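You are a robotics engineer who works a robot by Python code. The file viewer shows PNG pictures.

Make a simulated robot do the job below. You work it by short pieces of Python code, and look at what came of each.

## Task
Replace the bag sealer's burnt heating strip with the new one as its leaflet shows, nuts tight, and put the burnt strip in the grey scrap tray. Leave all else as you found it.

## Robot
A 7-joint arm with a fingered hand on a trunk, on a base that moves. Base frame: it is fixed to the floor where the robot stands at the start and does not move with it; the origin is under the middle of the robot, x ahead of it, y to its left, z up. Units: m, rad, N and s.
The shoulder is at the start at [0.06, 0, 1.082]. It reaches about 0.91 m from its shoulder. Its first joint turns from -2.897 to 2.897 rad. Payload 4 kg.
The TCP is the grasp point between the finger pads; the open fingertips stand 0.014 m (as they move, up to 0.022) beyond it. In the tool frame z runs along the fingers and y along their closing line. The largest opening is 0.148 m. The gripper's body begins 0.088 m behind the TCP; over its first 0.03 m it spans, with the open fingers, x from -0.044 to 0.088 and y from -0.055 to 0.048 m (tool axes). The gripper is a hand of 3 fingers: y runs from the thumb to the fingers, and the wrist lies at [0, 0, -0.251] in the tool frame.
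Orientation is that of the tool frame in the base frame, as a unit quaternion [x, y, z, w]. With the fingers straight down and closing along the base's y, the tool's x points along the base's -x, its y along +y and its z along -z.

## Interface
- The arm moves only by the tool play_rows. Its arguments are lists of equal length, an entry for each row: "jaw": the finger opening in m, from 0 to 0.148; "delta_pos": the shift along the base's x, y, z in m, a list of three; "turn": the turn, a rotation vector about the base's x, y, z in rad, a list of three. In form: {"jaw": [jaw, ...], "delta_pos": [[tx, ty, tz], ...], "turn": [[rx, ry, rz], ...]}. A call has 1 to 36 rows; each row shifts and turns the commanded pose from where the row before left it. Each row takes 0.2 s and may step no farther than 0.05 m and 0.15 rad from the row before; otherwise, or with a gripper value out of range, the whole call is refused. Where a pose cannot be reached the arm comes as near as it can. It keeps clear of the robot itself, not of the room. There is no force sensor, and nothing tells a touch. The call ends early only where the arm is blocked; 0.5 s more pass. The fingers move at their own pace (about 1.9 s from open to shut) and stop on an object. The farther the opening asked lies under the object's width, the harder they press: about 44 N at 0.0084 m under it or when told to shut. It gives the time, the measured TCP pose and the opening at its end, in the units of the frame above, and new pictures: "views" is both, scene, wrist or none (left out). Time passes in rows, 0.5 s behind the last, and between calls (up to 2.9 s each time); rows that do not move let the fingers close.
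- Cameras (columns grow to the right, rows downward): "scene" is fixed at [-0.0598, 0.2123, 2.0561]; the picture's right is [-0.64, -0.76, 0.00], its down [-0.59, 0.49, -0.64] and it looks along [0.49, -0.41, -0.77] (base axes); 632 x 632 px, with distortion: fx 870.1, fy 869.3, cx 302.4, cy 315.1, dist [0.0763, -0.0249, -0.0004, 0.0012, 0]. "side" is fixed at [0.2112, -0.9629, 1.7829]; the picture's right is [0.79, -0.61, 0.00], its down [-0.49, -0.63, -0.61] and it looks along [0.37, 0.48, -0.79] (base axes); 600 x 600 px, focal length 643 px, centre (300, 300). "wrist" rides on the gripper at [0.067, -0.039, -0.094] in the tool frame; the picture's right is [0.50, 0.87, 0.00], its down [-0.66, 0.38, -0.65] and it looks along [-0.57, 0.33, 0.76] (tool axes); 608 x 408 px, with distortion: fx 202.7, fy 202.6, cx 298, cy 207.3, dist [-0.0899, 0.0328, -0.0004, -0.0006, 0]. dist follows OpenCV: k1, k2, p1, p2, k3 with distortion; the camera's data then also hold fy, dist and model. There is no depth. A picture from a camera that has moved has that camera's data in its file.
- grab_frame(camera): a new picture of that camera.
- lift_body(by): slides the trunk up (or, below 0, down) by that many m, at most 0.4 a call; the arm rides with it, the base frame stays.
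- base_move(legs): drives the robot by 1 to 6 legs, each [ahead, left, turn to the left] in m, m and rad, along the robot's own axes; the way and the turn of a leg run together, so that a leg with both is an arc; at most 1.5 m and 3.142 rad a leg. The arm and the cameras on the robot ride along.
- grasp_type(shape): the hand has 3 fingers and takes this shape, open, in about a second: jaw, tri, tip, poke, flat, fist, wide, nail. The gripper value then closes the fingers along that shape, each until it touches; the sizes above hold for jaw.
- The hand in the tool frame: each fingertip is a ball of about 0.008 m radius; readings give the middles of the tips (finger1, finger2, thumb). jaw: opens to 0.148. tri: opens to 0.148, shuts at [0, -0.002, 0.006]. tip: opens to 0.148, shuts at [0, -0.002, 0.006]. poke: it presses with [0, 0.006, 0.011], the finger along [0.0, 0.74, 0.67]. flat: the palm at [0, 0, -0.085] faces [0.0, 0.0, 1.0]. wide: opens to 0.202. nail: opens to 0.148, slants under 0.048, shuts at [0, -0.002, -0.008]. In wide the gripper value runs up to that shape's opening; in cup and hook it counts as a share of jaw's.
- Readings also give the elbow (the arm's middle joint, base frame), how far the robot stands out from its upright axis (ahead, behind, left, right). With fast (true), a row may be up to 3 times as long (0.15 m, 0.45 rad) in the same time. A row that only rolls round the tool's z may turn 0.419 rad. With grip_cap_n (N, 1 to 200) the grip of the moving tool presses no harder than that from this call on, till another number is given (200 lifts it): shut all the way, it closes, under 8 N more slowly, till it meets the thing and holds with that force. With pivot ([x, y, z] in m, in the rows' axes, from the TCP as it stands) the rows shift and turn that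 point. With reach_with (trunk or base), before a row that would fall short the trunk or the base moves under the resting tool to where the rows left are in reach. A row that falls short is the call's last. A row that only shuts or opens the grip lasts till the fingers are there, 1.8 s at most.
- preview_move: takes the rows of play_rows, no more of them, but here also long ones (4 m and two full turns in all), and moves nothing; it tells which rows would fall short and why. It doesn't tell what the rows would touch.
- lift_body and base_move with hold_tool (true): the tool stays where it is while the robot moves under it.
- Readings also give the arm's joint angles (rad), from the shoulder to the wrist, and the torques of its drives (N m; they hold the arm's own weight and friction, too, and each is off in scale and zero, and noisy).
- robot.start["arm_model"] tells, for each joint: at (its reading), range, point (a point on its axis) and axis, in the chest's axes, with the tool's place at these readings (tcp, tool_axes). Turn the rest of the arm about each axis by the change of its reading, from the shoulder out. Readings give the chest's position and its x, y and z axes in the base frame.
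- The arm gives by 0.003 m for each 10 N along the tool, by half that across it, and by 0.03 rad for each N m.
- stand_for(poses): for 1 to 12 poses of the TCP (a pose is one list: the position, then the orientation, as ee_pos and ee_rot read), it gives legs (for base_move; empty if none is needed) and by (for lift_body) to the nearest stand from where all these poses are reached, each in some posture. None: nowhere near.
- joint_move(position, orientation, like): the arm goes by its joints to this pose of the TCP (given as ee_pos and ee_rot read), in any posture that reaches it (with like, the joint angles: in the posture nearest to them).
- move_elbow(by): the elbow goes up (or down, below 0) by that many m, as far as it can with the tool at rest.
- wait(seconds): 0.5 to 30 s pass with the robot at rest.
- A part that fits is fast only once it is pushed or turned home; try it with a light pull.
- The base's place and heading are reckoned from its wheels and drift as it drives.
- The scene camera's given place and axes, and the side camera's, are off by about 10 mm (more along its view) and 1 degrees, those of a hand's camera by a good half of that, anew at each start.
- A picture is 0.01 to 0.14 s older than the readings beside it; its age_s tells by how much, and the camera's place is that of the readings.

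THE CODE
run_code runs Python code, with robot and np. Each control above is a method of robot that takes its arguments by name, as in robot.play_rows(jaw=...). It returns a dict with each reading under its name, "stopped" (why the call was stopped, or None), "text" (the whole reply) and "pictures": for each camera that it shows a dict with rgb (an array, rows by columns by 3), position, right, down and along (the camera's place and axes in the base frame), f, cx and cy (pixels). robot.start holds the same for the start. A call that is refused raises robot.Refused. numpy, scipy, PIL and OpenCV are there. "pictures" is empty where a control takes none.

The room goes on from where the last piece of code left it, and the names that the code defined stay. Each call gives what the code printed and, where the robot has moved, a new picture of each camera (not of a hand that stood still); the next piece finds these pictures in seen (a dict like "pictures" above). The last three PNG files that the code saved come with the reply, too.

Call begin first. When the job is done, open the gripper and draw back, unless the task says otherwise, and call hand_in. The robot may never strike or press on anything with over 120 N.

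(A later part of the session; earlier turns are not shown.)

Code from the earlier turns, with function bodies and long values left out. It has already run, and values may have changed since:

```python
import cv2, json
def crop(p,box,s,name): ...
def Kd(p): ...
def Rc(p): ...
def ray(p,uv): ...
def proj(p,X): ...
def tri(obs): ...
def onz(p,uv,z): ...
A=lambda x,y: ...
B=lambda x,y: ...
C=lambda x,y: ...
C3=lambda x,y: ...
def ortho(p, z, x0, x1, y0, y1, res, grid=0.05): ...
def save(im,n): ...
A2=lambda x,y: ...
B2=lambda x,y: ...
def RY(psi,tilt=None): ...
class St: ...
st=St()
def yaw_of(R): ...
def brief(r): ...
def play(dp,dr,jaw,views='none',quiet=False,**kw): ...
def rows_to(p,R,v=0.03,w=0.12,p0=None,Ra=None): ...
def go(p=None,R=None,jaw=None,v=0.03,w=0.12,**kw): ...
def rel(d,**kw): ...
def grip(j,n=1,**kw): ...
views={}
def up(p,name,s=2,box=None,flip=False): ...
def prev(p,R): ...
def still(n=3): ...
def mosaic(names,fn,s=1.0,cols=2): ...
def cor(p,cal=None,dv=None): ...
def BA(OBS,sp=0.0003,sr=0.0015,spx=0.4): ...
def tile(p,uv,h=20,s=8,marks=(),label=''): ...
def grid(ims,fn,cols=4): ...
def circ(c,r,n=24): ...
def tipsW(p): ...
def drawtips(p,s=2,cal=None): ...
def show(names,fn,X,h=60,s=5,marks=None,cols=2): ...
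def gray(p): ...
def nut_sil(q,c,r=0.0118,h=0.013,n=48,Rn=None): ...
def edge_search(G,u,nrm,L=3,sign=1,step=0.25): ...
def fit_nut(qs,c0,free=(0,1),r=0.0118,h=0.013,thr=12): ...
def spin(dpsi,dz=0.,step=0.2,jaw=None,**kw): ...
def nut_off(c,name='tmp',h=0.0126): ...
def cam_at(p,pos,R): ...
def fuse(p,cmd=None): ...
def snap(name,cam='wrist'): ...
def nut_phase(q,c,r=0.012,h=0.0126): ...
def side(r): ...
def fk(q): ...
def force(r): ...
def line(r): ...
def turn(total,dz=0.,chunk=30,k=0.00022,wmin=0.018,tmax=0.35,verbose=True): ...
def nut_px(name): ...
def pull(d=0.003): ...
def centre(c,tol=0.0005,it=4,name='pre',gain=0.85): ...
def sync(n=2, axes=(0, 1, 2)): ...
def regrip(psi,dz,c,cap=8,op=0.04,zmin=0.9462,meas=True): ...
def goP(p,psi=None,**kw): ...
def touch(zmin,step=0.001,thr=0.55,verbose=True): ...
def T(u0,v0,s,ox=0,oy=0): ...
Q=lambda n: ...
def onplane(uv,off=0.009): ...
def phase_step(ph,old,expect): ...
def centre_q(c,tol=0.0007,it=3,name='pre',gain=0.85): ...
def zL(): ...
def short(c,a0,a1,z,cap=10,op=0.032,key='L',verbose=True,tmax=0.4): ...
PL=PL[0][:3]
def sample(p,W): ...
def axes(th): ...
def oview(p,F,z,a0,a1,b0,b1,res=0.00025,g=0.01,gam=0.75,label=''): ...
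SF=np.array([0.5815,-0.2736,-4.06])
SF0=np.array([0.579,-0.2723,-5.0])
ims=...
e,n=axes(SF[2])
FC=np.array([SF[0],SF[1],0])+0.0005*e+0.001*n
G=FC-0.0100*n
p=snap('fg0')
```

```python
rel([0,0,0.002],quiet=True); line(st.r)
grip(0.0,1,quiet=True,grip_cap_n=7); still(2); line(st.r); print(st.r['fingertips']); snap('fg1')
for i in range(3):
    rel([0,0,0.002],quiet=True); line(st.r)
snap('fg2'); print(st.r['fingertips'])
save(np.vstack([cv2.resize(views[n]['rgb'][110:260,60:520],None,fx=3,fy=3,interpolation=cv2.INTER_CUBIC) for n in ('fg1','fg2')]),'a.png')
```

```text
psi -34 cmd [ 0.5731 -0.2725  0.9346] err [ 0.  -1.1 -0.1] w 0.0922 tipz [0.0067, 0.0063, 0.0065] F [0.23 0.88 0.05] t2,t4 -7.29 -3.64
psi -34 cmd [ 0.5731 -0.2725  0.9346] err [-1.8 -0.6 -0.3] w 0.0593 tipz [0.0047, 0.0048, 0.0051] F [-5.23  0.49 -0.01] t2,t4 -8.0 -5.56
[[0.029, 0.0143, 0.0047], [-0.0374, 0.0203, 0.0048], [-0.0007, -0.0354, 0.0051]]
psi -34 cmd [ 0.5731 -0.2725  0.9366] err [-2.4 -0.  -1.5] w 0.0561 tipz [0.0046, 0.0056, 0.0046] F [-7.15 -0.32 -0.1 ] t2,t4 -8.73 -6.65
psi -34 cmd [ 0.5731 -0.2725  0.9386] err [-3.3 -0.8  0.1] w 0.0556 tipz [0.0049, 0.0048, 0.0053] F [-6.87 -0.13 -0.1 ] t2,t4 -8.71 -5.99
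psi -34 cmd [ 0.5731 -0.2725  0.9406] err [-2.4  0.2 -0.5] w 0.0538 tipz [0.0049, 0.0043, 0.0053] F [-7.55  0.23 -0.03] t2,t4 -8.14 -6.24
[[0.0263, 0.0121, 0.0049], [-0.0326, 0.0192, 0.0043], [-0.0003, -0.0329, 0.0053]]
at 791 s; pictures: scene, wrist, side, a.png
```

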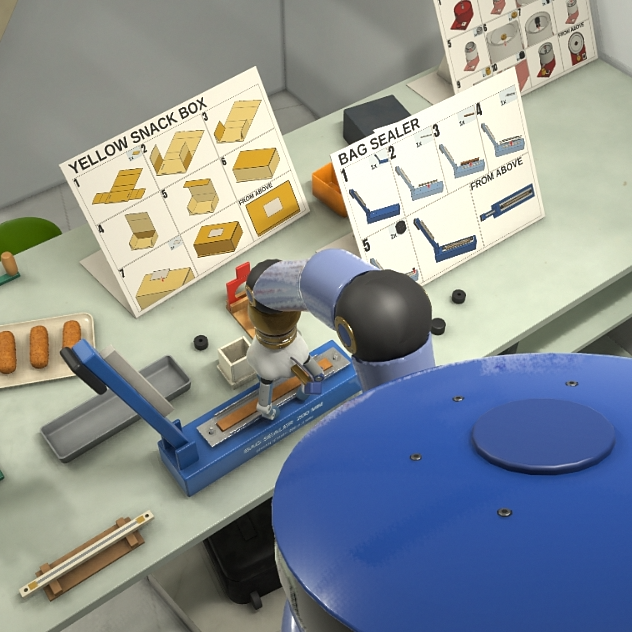

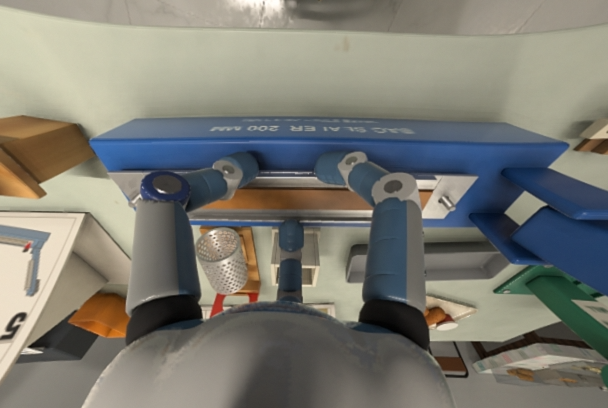

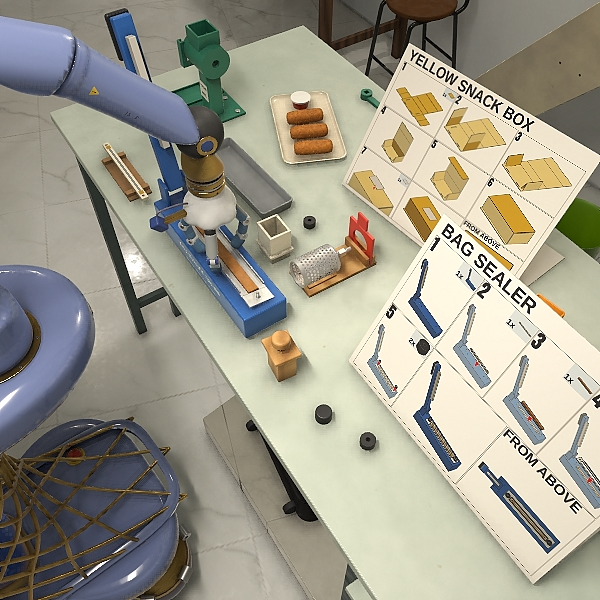

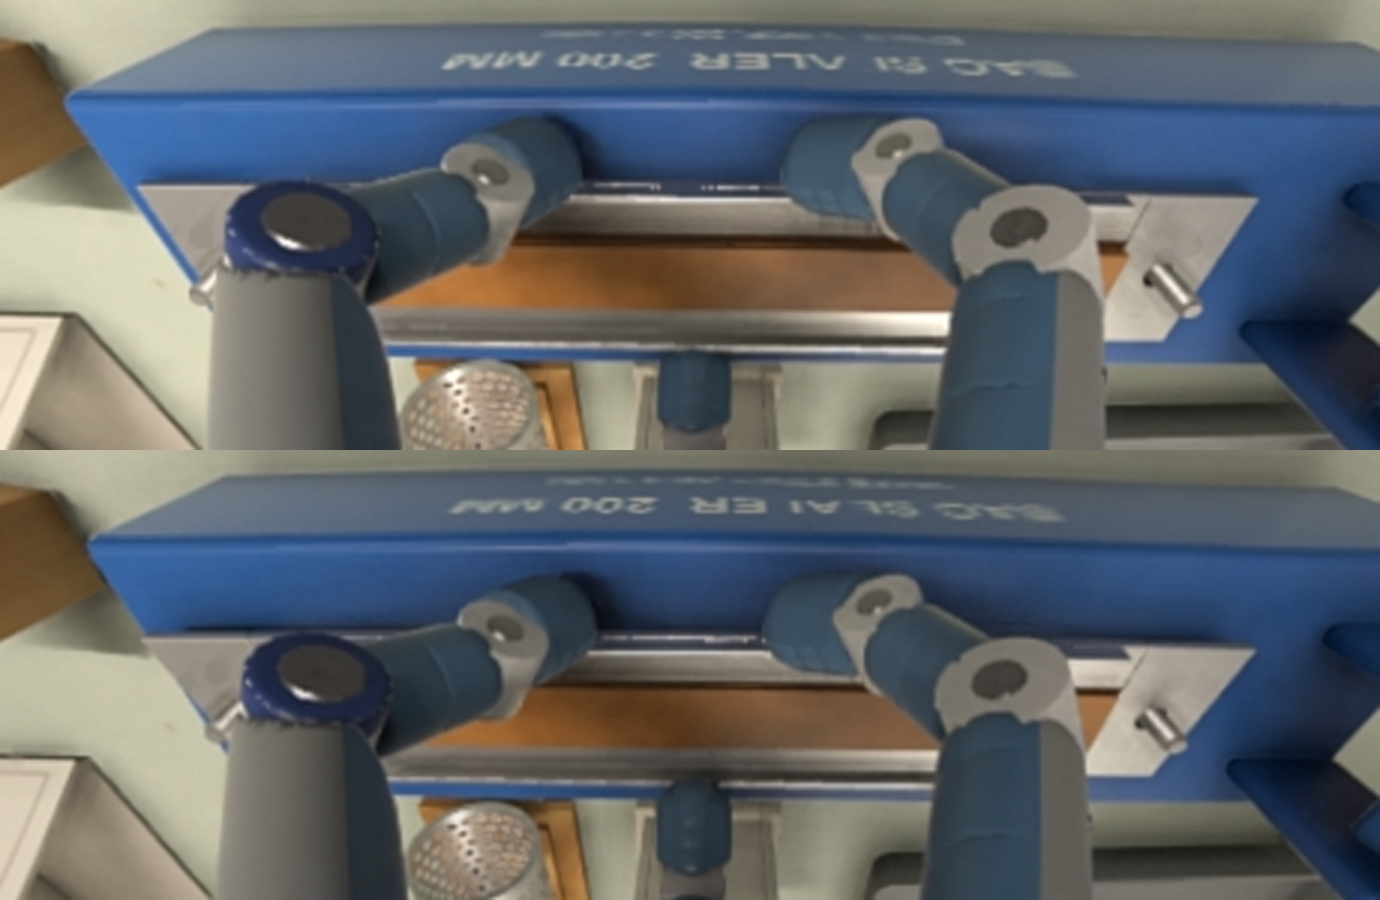

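```python
rel([-0.002,0,-0.0055],v=0.002,quiet=True); line(st.r)
grip(0.092,1,quiet=True); line(st.r); snap('fg0')
rel([0,0,0.003],quiet=True)
G=FC-0.0135*n
goP([G[0],G[1],0.9375]); print(sync()*1000); goP([G[0],G[1],0.9375]); goP([G[0],G[1],0.9328],v=0.002); line(st.r)
grip(0.0,1,quiet=True,grip_cap_n=4); still(2); line(st.r); print(st.r['fingertips']); snap('fg1')
def strip2(names,fn,box=(60,110,520,260),s=3):
    save(np.vstack([cv2.resize(views[n]['rgb'][box[1]:box[3],box[0]:box[2]],None,fx=s,fy=s,interpolation=cv2.INTER_CUBIC) for n in names]),fn)
strip2(('fg0','fg1'),'a.png')
```

```text
psi -34 cmd [ 0.5711 -0.2725  0.9351] err [-0.7 -1.2  4.7] w 0.0526 tipz [0.0039, 0.0043, 0.0055] F [-4.55 -0.25 -0.09] t2,t4 -5.54 -3.34
psi -34 cmd [ 0.5711 -0.2725  0.9351] err [-0.1 -1.7  1.8] w 0.0936 tipz [0.0057, 0.0064, 0.0064] F [0.18 0.11 0.01] t2,t4 -7.67 -3.91
[-0.6874  1.2225  0.7405]
psi -34 cmd [ 0.5691 -0.2722  0.9328] err [ 0.  -0.2  1.4] w 0.0927 tipz [0.0052, 0.0062, 0.0064] F [ 0.59  0.12 -0.05] t2,t4 -6.25 -2.92
psi -34 cmd [ 0.5691 -0.2722  0.9328] err [-0.2 -0.1  1.6] w 0.0694 tipz [0.0046, 0.0064, 0.0054] F [-0.64 -0.03 -0.07] t2,t4 -6.9 -2.78
[[0.0425, 0.024, 0.0046], [-0.0474, 0.0268, 0.0064], [0.0, -0.0333, 0.0054]]
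at 798 s; pictures: scene, wrist, side, a.png
```

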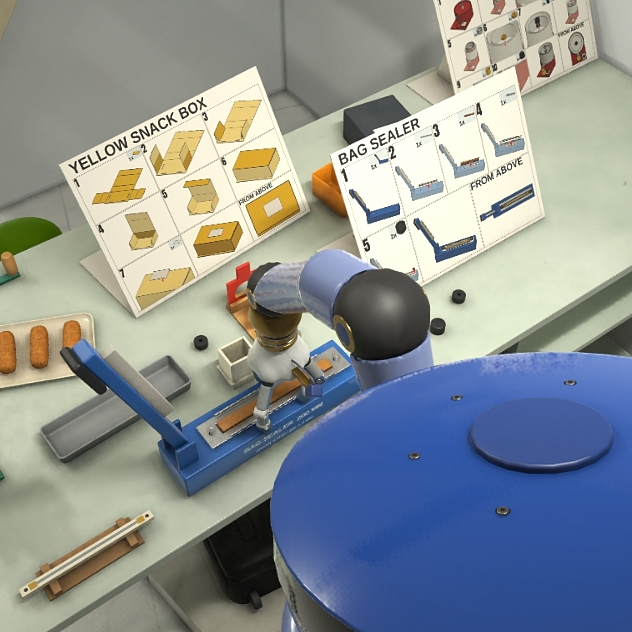

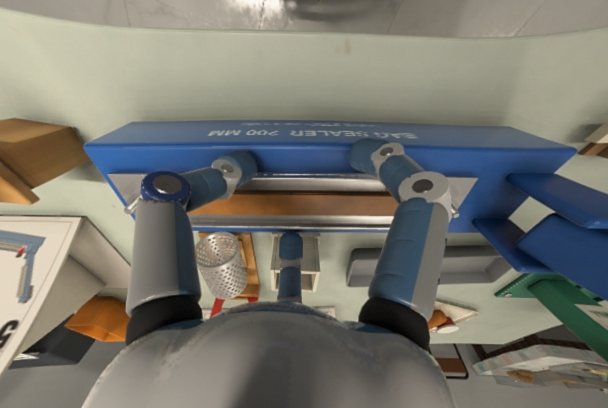

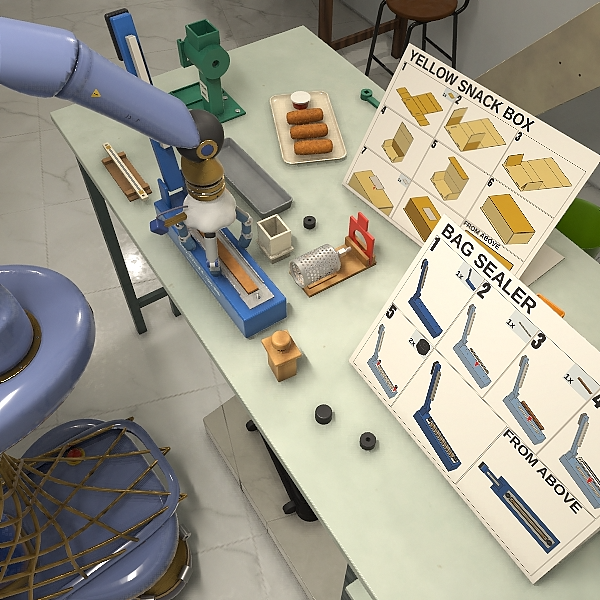

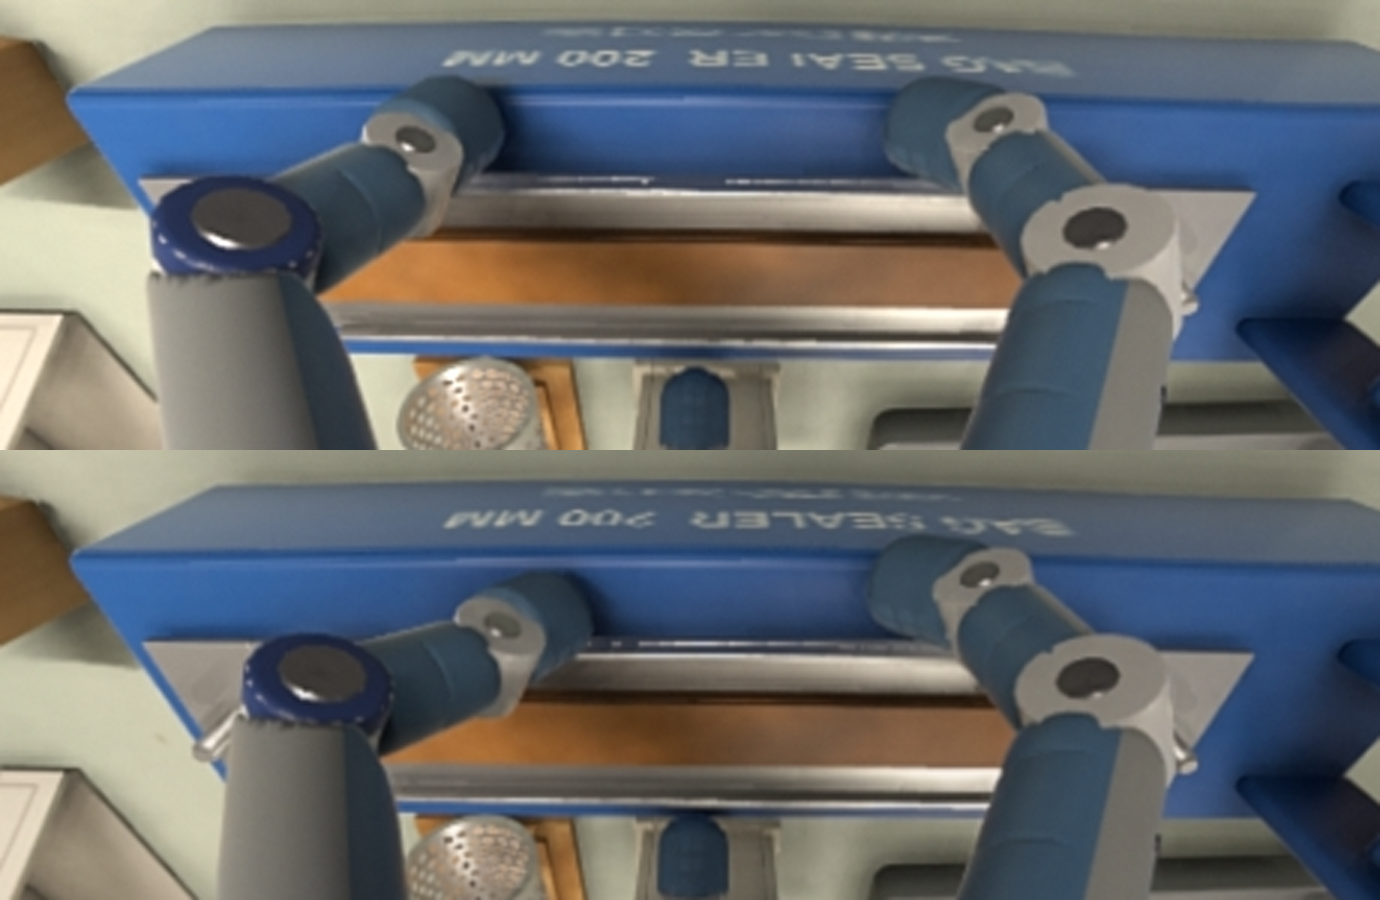

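```python
def rad(r): return np.round([np.hypot(t[0],t[1])*1000 for t in r['fingertips']],1)
for i in range(3):
    rel([0,0,0.0006],quiet=True); still(4); line(st.r); print('   r',rad(st.r))
snap('fg2'); strip2(('fg1','fg2'),'a.png')
```

```text
psi -34 cmd [ 0.5691 -0.2722  0.9334] err [-0.3 -0.1  1. ] w 0.0689 tipz [0.0049, 0.0064, 0.0054] F [-0.68  0.36 -0.06] t2,t4 -6.55 -2.97
   r [47.8 54.5 33.3]
psi -34 cmd [ 0.5691 -0.2722  0.934 ] err [-0.2 -0.1  0.4] w 0.0686 tipz [0.0049, 0.0064, 0.0054] F [-0.33  0.51 -0.06] t2,t4 -6.94 -3.27
   r [47.8 54.5 33.3]
psi -34 cmd [ 0.5691 -0.2722  0.9346] err [ 0.1 -0.6 -0.3] w 0.0663 tipz [0.0054, 0.0068, 0.0054] F [-1.33  0.5  -0.1 ] t2,t4 -7.17 -3.72
   r [45.  53.  33.3]
at 802 s; pictures: scene, wrist, side, a.png
```

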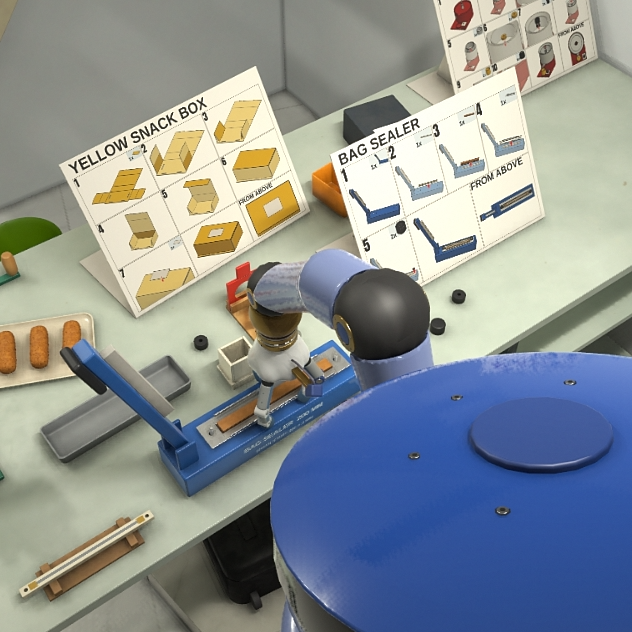

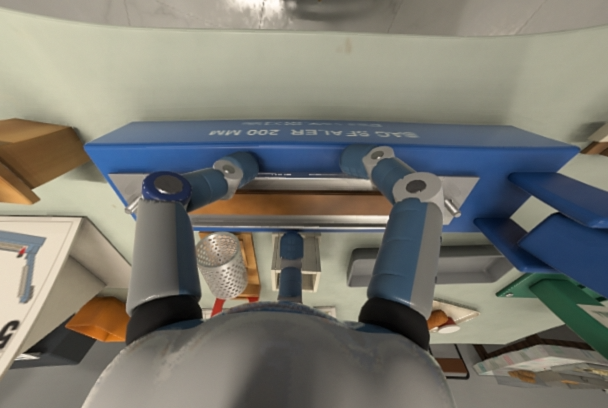

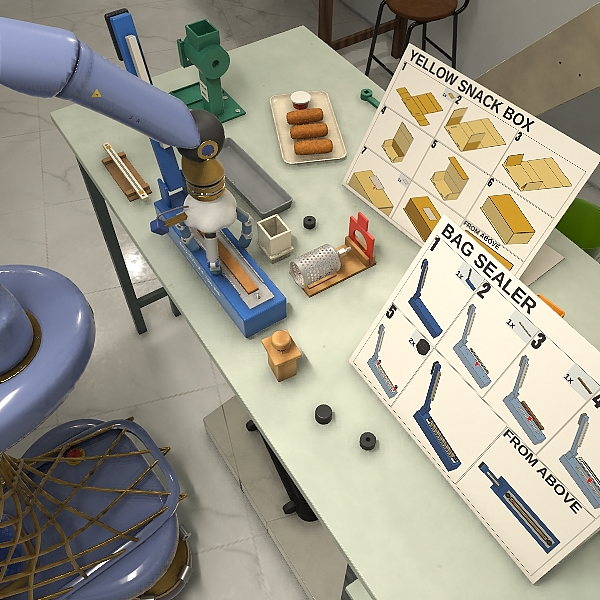

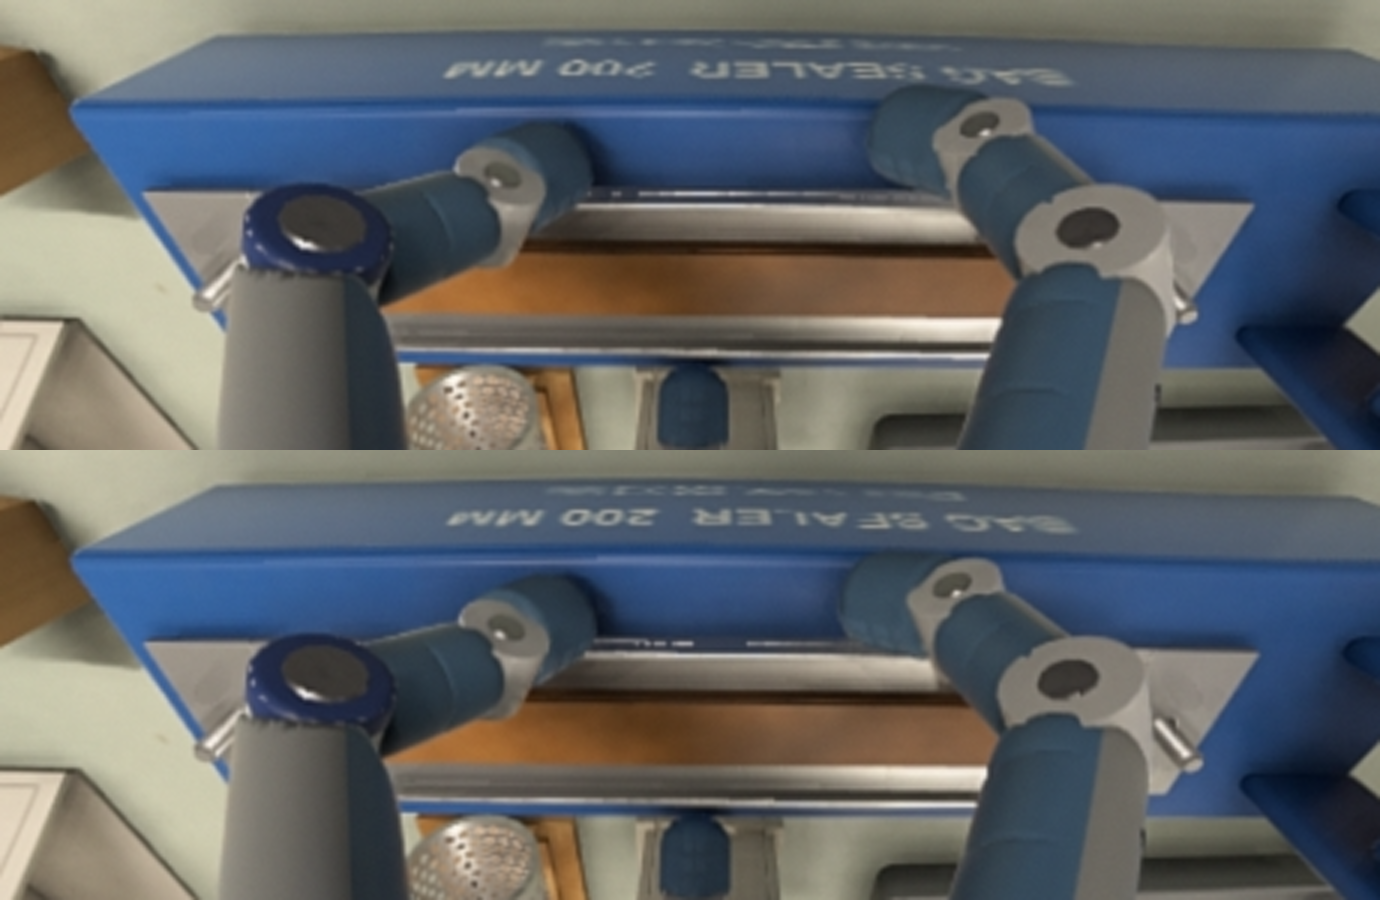

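```python
grip(0.088,1,quiet=True,grip_cap_n=25); rel([0,0,0.003],quiet=True)
G=FC-0.0100*n
goP([G[0],G[1],0.938]); print(sync()*1000); goP([G[0],G[1],0.938]); goP([G[0],G[1],0.9342],v=0.002); line(st.r); print('   r',rad(st.r)); snap('fg0')
for j in (0.072,0.068,0.0645):
    grip(j,1,quiet=True); still(2); line(st.r); print('   r',rad(st.r))
snap('fg1'); strip2(('fg0','fg1'),'a.png')
```

```text
[ 0.295  -0.7869 -0.9465]
psi -34 cmd [ 0.5726 -0.2725  0.9342] err [-0.3 -0.8  1.1] w 0.0883 tipz [0.0057, 0.0064, 0.0056] F [ 0.24  0.02 -0.01] t2,t4 -7.52 -3.75
   r [52.3 51.4 52.4]
psi -34 cmd [ 0.5726 -0.2725  0.9342] err [-0.1 -0.3  2.1] w 0.0629 tipz [0.0047, 0.006, 0.0056] F [-2.57  0.67 -0.05] t2,t4 -7.68 -4.14
   r [38.1 41.5 37.5]
psi -34 cmd [ 0.5726 -0.2725  0.9342] err [0.3 0.7 0.6] w 0.0676 tipz [0.0046, 0.0058, 0.0062] F [-1.78  0.23 -0.09] t2,t4 -7.81 -3.75
   r [39.2 44.1 40.7]
psi -34 cmd [ 0.5726 -0.2725  0.9342] err [-0.6 -0.3  0.7] w 0.0612 tipz [0.0052, 0.0061, 0.0056] F [-3.21  1.01 -0.04] t2,t4 -7.53 -4.61
   r [36.1 41.4 38. ]
at 812 s; pictures: scene, wrist, side, a.png
```

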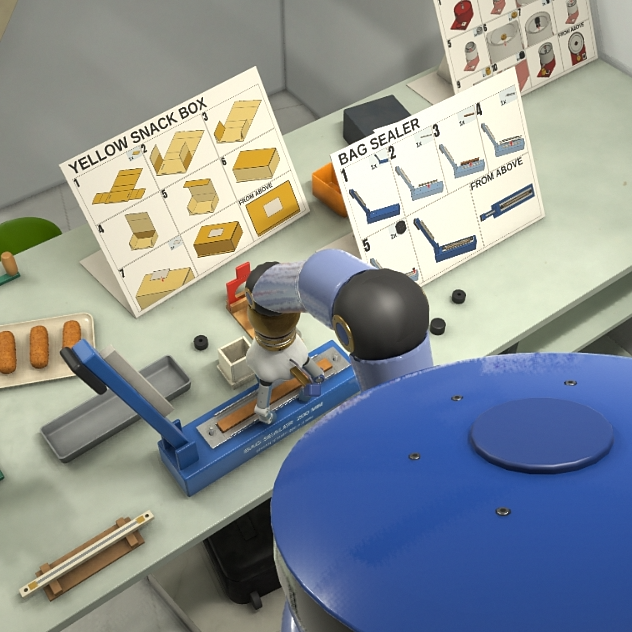

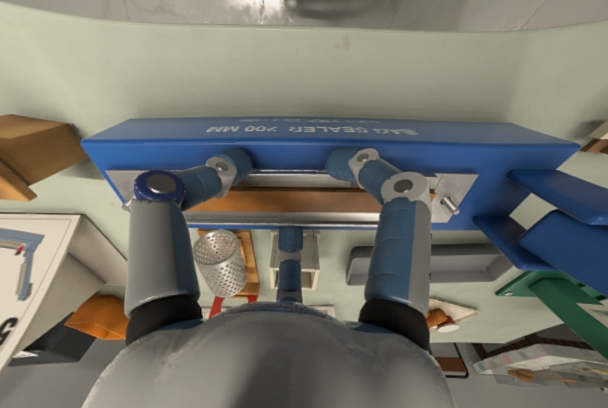

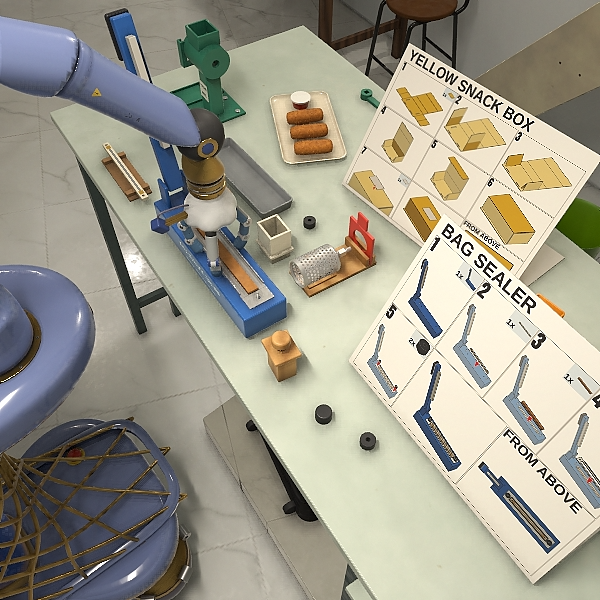

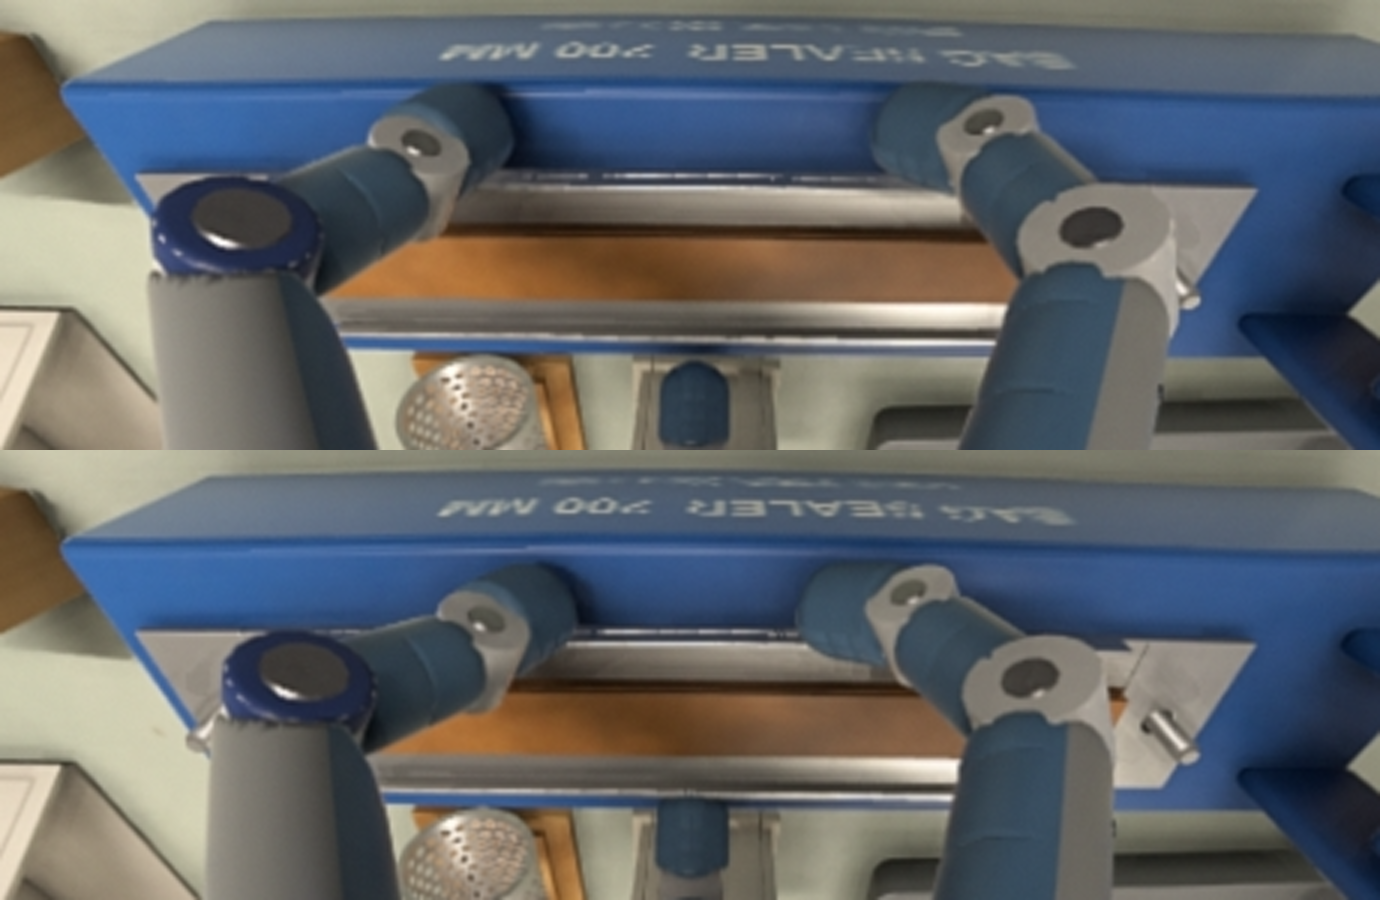

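```python
def relax(n=4,k=0.0004,tol=0.9,verbose=True):
    for i in range(n):
        F=force(st.r)
        if np.hypot(*F[:2])<tol: break
        d=np.clip(F[:2]*k,-0.0012,0.0012); rel([d[0],d[1],0],quiet=True)
        if verbose: line(st.r); print('   r',rad(st.r))
relax(5)
snap('fg1')
if np.hypot(*force(st.r)[:2])<2:
    for i in range(4):
        rel([0,0,0.0015],quiet=True); line(st.r); print('   r',rad(st.r)); relax(2)
snap('fg2'); strip2(('fg1','fg2'),'a.png')
```

```text
psi -34 cmd [ 0.5714 -0.2721  0.9342] err [ 0.3 -0.6  0.9] w 0.0614 tipz [0.0052, 0.0064, 0.0056] F [-1.56  0.51 -0.08] t2,t4 -7.69 -4.0
   r [36.1 42.6 38. ]
psi -34 cmd [ 0.5707 -0.2719  0.9342] err [-0.3  0.5  0. ] w 0.0617 tipz [0.0052, 0.0064, 0.0056] F [0.16 0.22 0.02] t2,t4 -7.76 -3.48
   r [36.1 42.6 38. ]
psi -34 cmd [ 0.5707 -0.2719  0.9357] err [ 0.2 -0.5  0.2] w 0.0618 tipz [0.0046, 0.0064, 0.0056] F [ 0.41 -0.13 -0.04] t2,t4 -7.95 -4.06
   r [36.6 42.6 38. ]
psi -34 cmd [ 0.5707 -0.2719  0.9372] err [ 0.9 -0.2  1.4] w 0.062 tipz [0.006, 0.0064, 0.0056] F [ 0.2  -0.2  -0.04] t2,t4 -8.1 -4.19
   r [36.6 42.6 38. ]
psi -34 cmd [ 0.5707 -0.2719  0.9387] err [ 0.8 -0.1  1.2] w 0.061 tipz [0.0049, 0.0061, 0.0056] F [0.62 0.13 0.01] t2,t4 -7.86 -3.8
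   r [36.7 41.5 38. ]
psi -34 cmd [ 0.5707 -0.2719  0.9402] err [-0.8 -1.2  0.8] w 0.0605 tipz [0.0046, 0.0065, 0.0056] F [ 0.66 -0.07 -0.01] t2,t4 -7.82 -3.67
   r [36. 40. 38.]
at 815 s; pictures: scene, wrist, side, a.png
```

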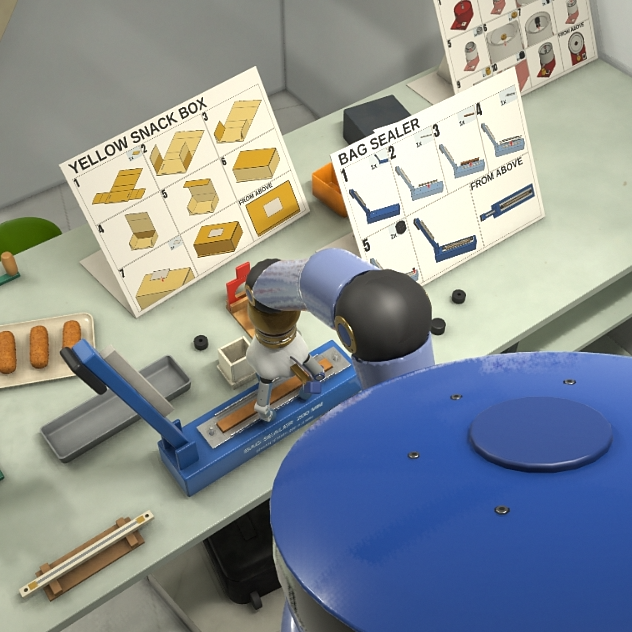

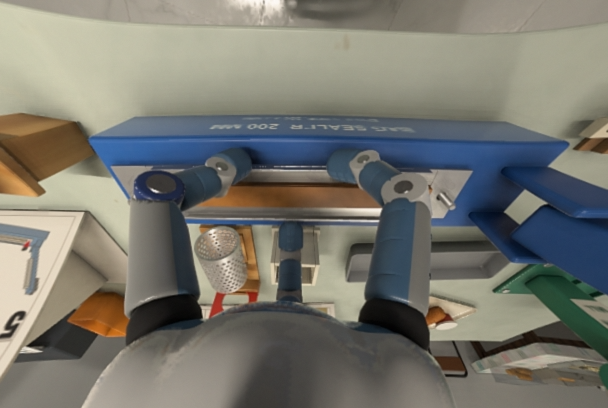

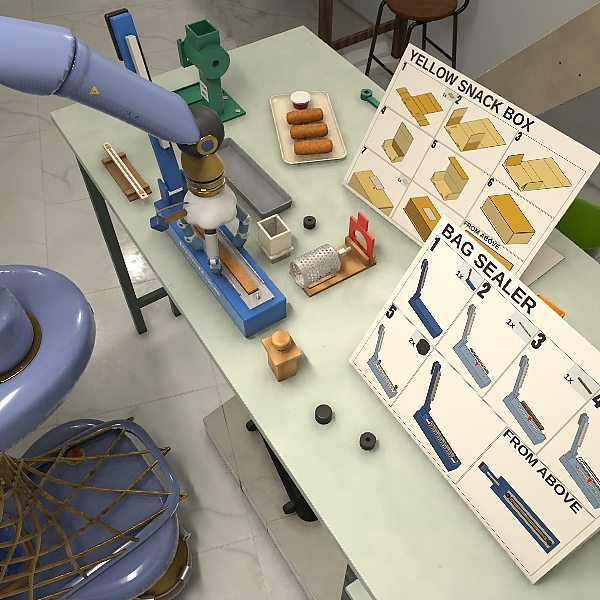

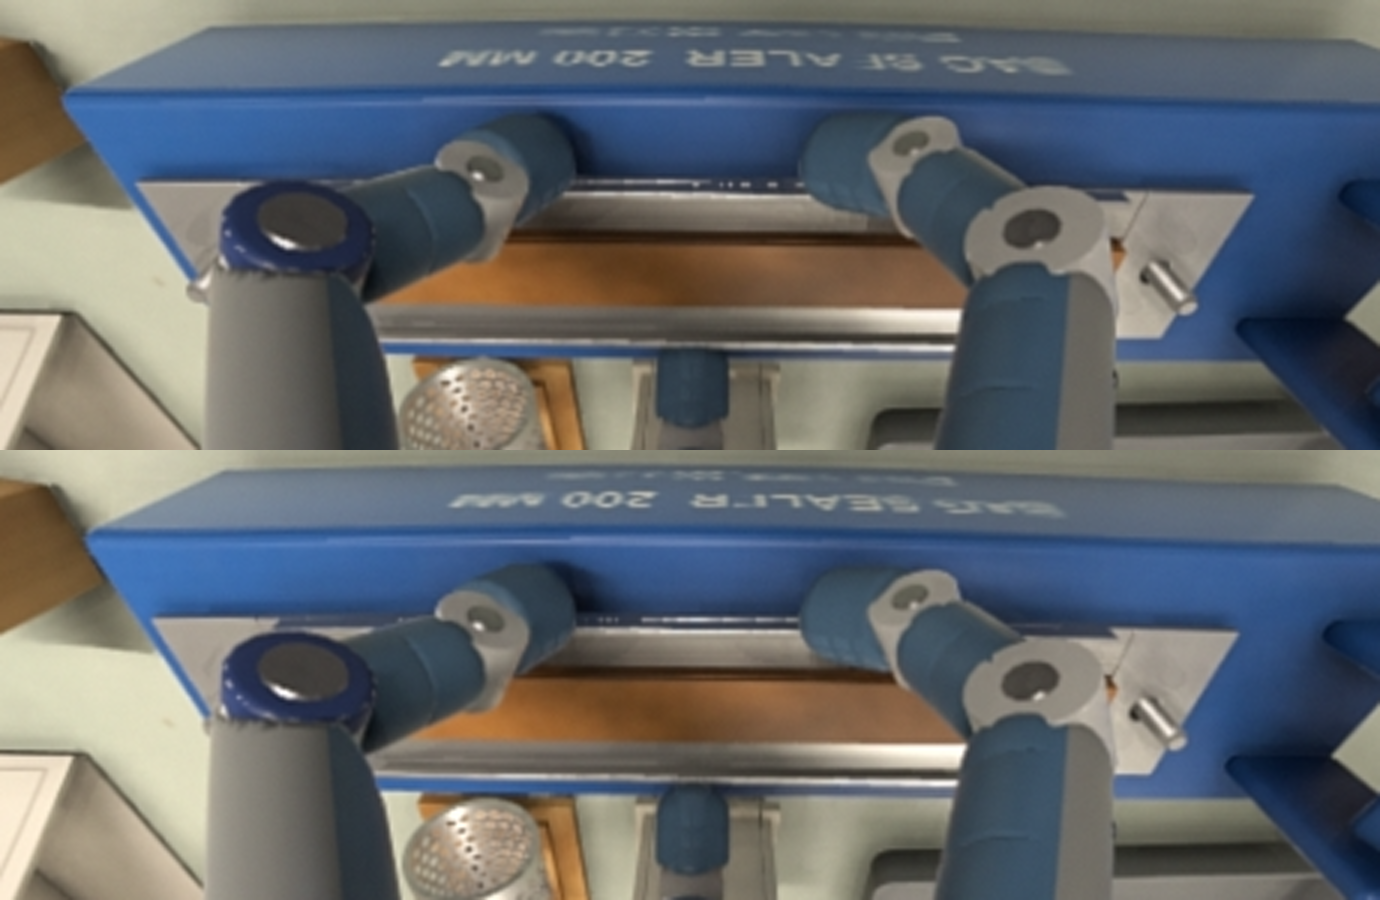

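```python
base=views['fg1']
grip(0.092,1,quiet=True); goP([st.p[0],st.p[1],0.985],v=0.01)
im=cv2.resize(base['rgb'],None,fx=2,fy=2)
for col,al in (((255,0,0),0.0),((0,255,0),-0.025),((255,255,0),-0.045)):
    G=FC-0.009*n+al*e
    q=cor(cam_at(base,np.array([G[0],G[1],0.934]),RY(85.94)))
    X=[np.array([SF[0],SF[1],z])+a*e+b*n for a,b,z in [(0.12,0,0.925),(0.12,0,0.94),(-0.12,0,0.925),(-0.12,0,0.94),(0.132,0.0235,0.925),(0.132,-0.0235,0.925),(-0.132,0.0235,0.925),(-0.132,-0.0235,0.925)]]
    for x,y in proj(q,np.array(X)): cv2.circle(im,(int(2*x),int(2*y)),4,col,-1)
save(im,'a.png')
```

```text
at 817 s; pictures: scene, wrist, side, a.png
```

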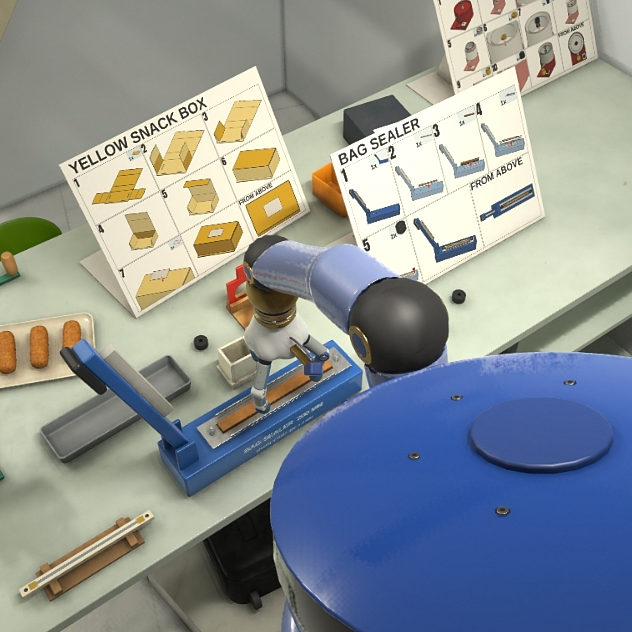

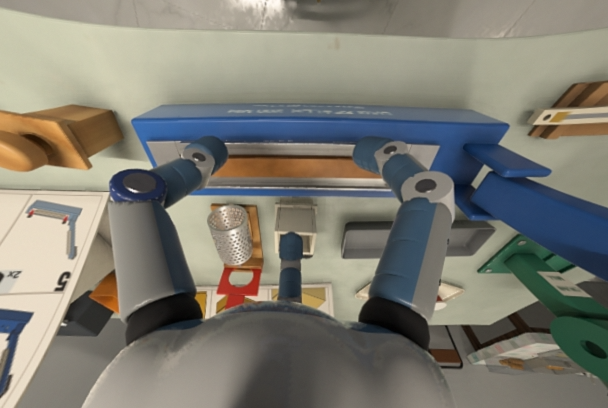

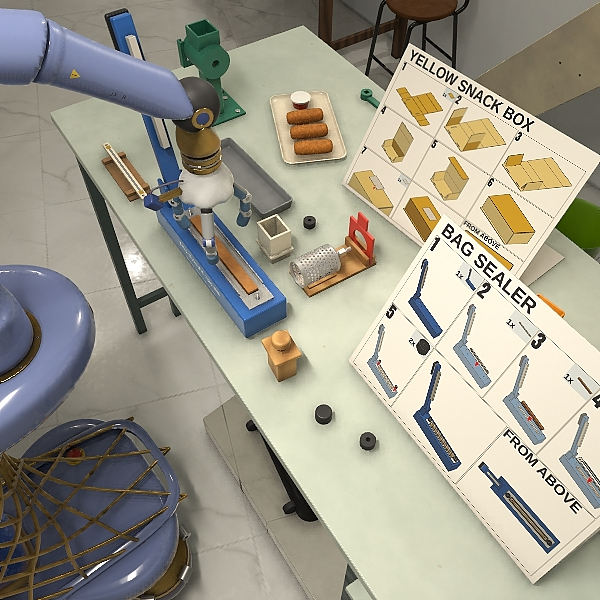

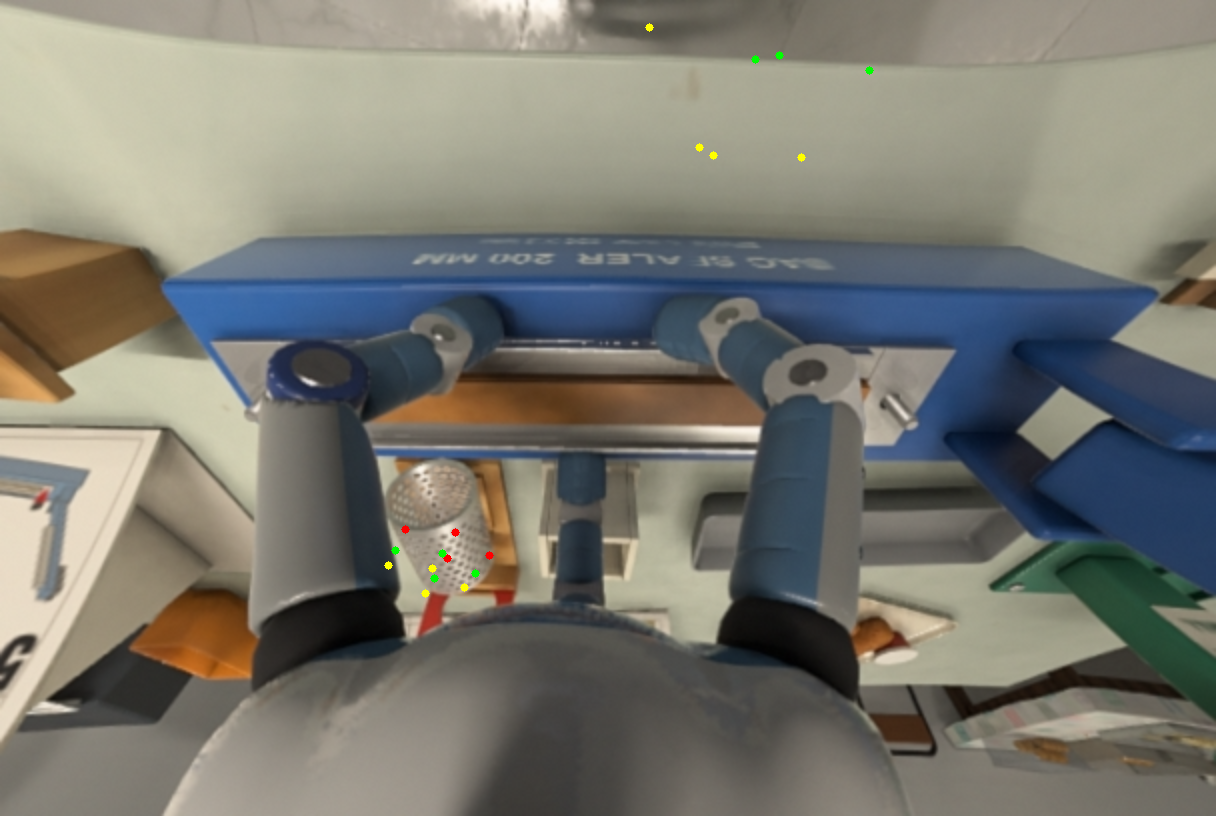

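```python
G=FC-0.0095*n-0.03*e
goP([G[0],G[1],0.985]); spin(-274.06-st.psi,step=0.2); brief(st.r); sync()
goP([G[0],G[1],0.95],v=0.01,jaw=0.086); goP([G[0],G[1],0.939],v=0.004); print(sync()*1000); goP([G[0],G[1],0.938]); line(st.r); snap('fg0')
print(touch(0.932,step=0.0008,thr=0.4))
save(oview(cor(views['fg0']),SF,0.927,-0.15,0.15,-0.06,0.06,0.00022),'b.png')
```

```text
t 822.8 pos [0.571, -0.3037, 0.9851] yaw 85.5 zax [ 0.0014 -0.0015 -1.    ] w 0.0912 q [-0.401, 0.34, -0.787, 1.95, 0.293, 0.965, 2.695] stop None
[-0.2981 -0.2372 -1.0246]
psi -274 cmd [ 0.5709 -0.3024  0.938 ] err [ 0.2 -0.5  0. ] w 0.0844 tipz [0.0051, 0.0064, 0.0058] F [-0.05  0.14  0.01] t2,t4 -7.4 -3.82
psi -274 cmd [ 0.5709 -0.3024  0.9372] err [-0.5 -0.3  0.2] w 0.0844 tipz [0.0051, 0.0064, 0.0058] F [ 0.06  0.36 -0.04] t2,t4 -7.62 -3.6
psi -274 cmd [ 0.5709 -0.3024  0.9364] err [-0.7 -0.5  1.1] w 0.0844 tipz [0.0051, 0.0064, 0.0058] F [-0.76 -0.16 -0.04] t2,t4 -7.11 -3.72
psi -274 cmd [ 0.5709 -0.3024  0.9356] err [-0.4  0.   0.7] w 0.0844 tipz [0.0051, 0.0064, 0.0058] F [-0.42  0.14 -0.02] t2,t4 -7.34 -3.63
psi -274 cmd [ 0.5709 -0.3024  0.9348] err [-0.5  0.   1.5] w 0.0844 tipz [0.0051, 0.0064, 0.0058] F [-0.14  0.2  -0.02] t2,t4 -7.73 -3.73
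psi -274 cmd [ 0.5709 -0.3024  0.934 ] err [-0.9  0.2  0.4] w 0.0844 tipz [0.0051, 0.0051, 0.0058] F [0.46 0.4  0.05] t2,t4 -7.05 -3.6
psi -274 cmd [ 0.5709 -0.3024  0.9332] err [-0.6  0.2  1.5] w 0.085 tipz [0.0062, 0.006, 0.0058] F [ 0.07 -0.45 -0.05] t2,t4 -6.16 -2.8
True
at 829 s; pictures: scene, wrist, side, b.png
```

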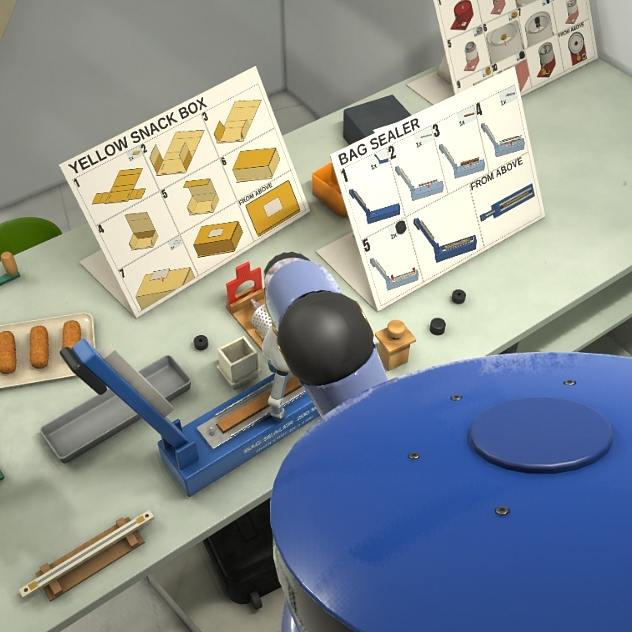

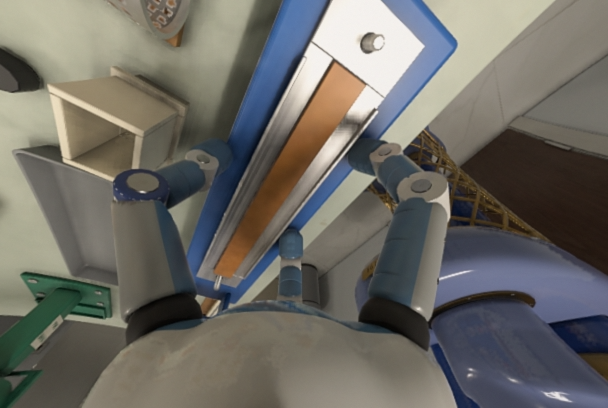

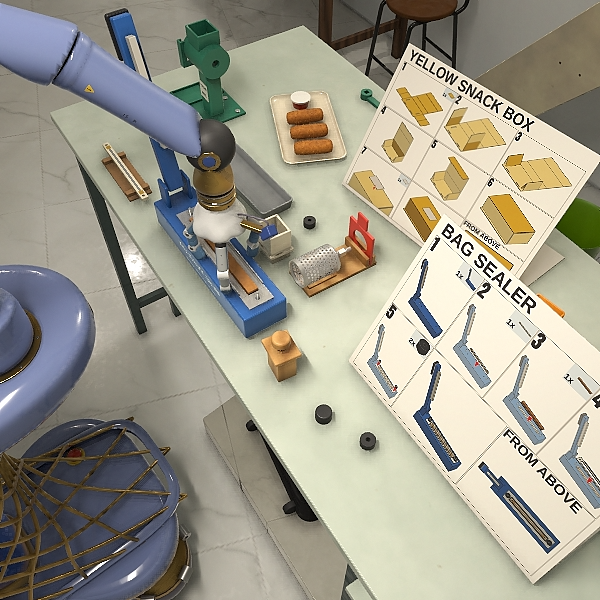

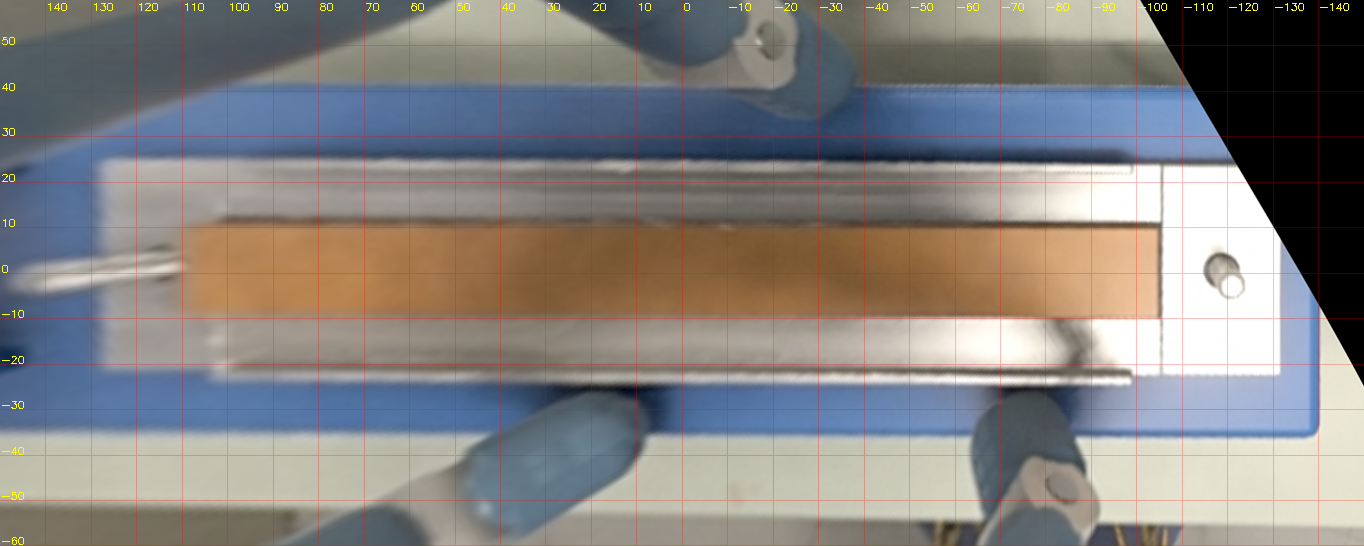

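```python
rel([0,0,0.0012],quiet=True)
grip(0.0,1,quiet=True,grip_cap_n=8); still(2); line(st.r); print('   r',rad(st.r)); relax(5)
snap('fg1')
if np.hypot(*force(st.r)[:2])<2:
    for i in range(3):
        rel([0,0,0.0015],quiet=True); line(st.r); print('   r',rad(st.r)); relax(2)
snap('fg2')
save(np.hstack([cv2.resize(views[k]['rgb'][0:330,170:470],None,fx=2.4,fy=2.4,interpolation=cv2.INTER_CUBIC) for k in ('fg1','fg2')]),'a.png')
```

```text
psi -274 cmd [ 0.5709 -0.3024  0.9344] err [-1.3  0.2  1.8] w 0.0657 tipz [0.0049, 0.0056, 0.0058] F [-1.16  1.96 -0.04] t2,t4 -6.86 -3.43
   r [42.1 39.5 42.1]
psi -274 cmd [ 0.5705 -0.3016  0.9344] err [-0.9 -0.5  0.9] w 0.0606 tipz [0.0049, 0.0049, 0.0054] F [-0.66  1.24  0.05] t2,t4 -7.63 -3.66
   r [35.6 32.9 39.9]
psi -274 cmd [ 0.5702 -0.3011  0.9344] err [-0.8 -0.9  1. ] w 0.0592 tipz [0.0049, 0.005, 0.0054] F [-0.88  0.58  0.04] t2,t4 -7.63 -3.83
   r [35.6 32.2 39.9]
psi -274 cmd [ 0.5699 -0.3009  0.9344] err [-0.8 -1.1  1.1] w 0.0592 tipz [0.0049, 0.0056, 0.006] F [-0.9   0.83  0.08] t2,t4 -7.64 -3.75
   r [35.6 31.2 41.2]
psi -274 cmd [ 0.5695 -0.3006  0.9344] err [-1.  -1.2  1. ] w 0.0596 tipz [0.0049, 0.0057, 0.006] F [-0.11 -0.22  0.05] t2,t4 -7.22 -3.66
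   r [35.4 31.8 41.2]
psi -274 cmd [ 0.5695 -0.3006  0.9359] err [-1.6 -2.   0.8] w 0.0596 tipz [0.0049, 0.0057, 0.006] F [-2.31  0.61 -0.03] t2,t4 -7.54 -4.77
   r [35.4 31.8 41.2]
psi -274 cmd [ 0.5686 -0.3003  0.9359] err [-0.1  0.9 -0.1] w 0.0596 tipz [0.0044, 0.0057, 0.0055] F [-0.64 -0.18  0.02] t2,t4 -7.92 -3.89
   r [35.6 31.8 42.5]
psi -274 cmd [ 0.5686 -0.3003  0.9374] err [-0.6 -0.4  0.2] w 0.0596 tipz [0.005, 0.0057, 0.0055] F [-0.44  0.19  0.05] t2,t4 -7.7 -4.35
   r [34.6 31.8 42.5]
psi -274 cmd [ 0.5686 -0.3003  0.9389] err [-0.1  0.8  0.3] w 0.0596 tipz [0.005, 0.0057, 0.0055] F [-0.11  0.18  0.01] t2,t4 -7.48 -3.98
   r [34.6 31.8 42.5]
at 836 s; pictures: scene, wrist, side, a.png
```

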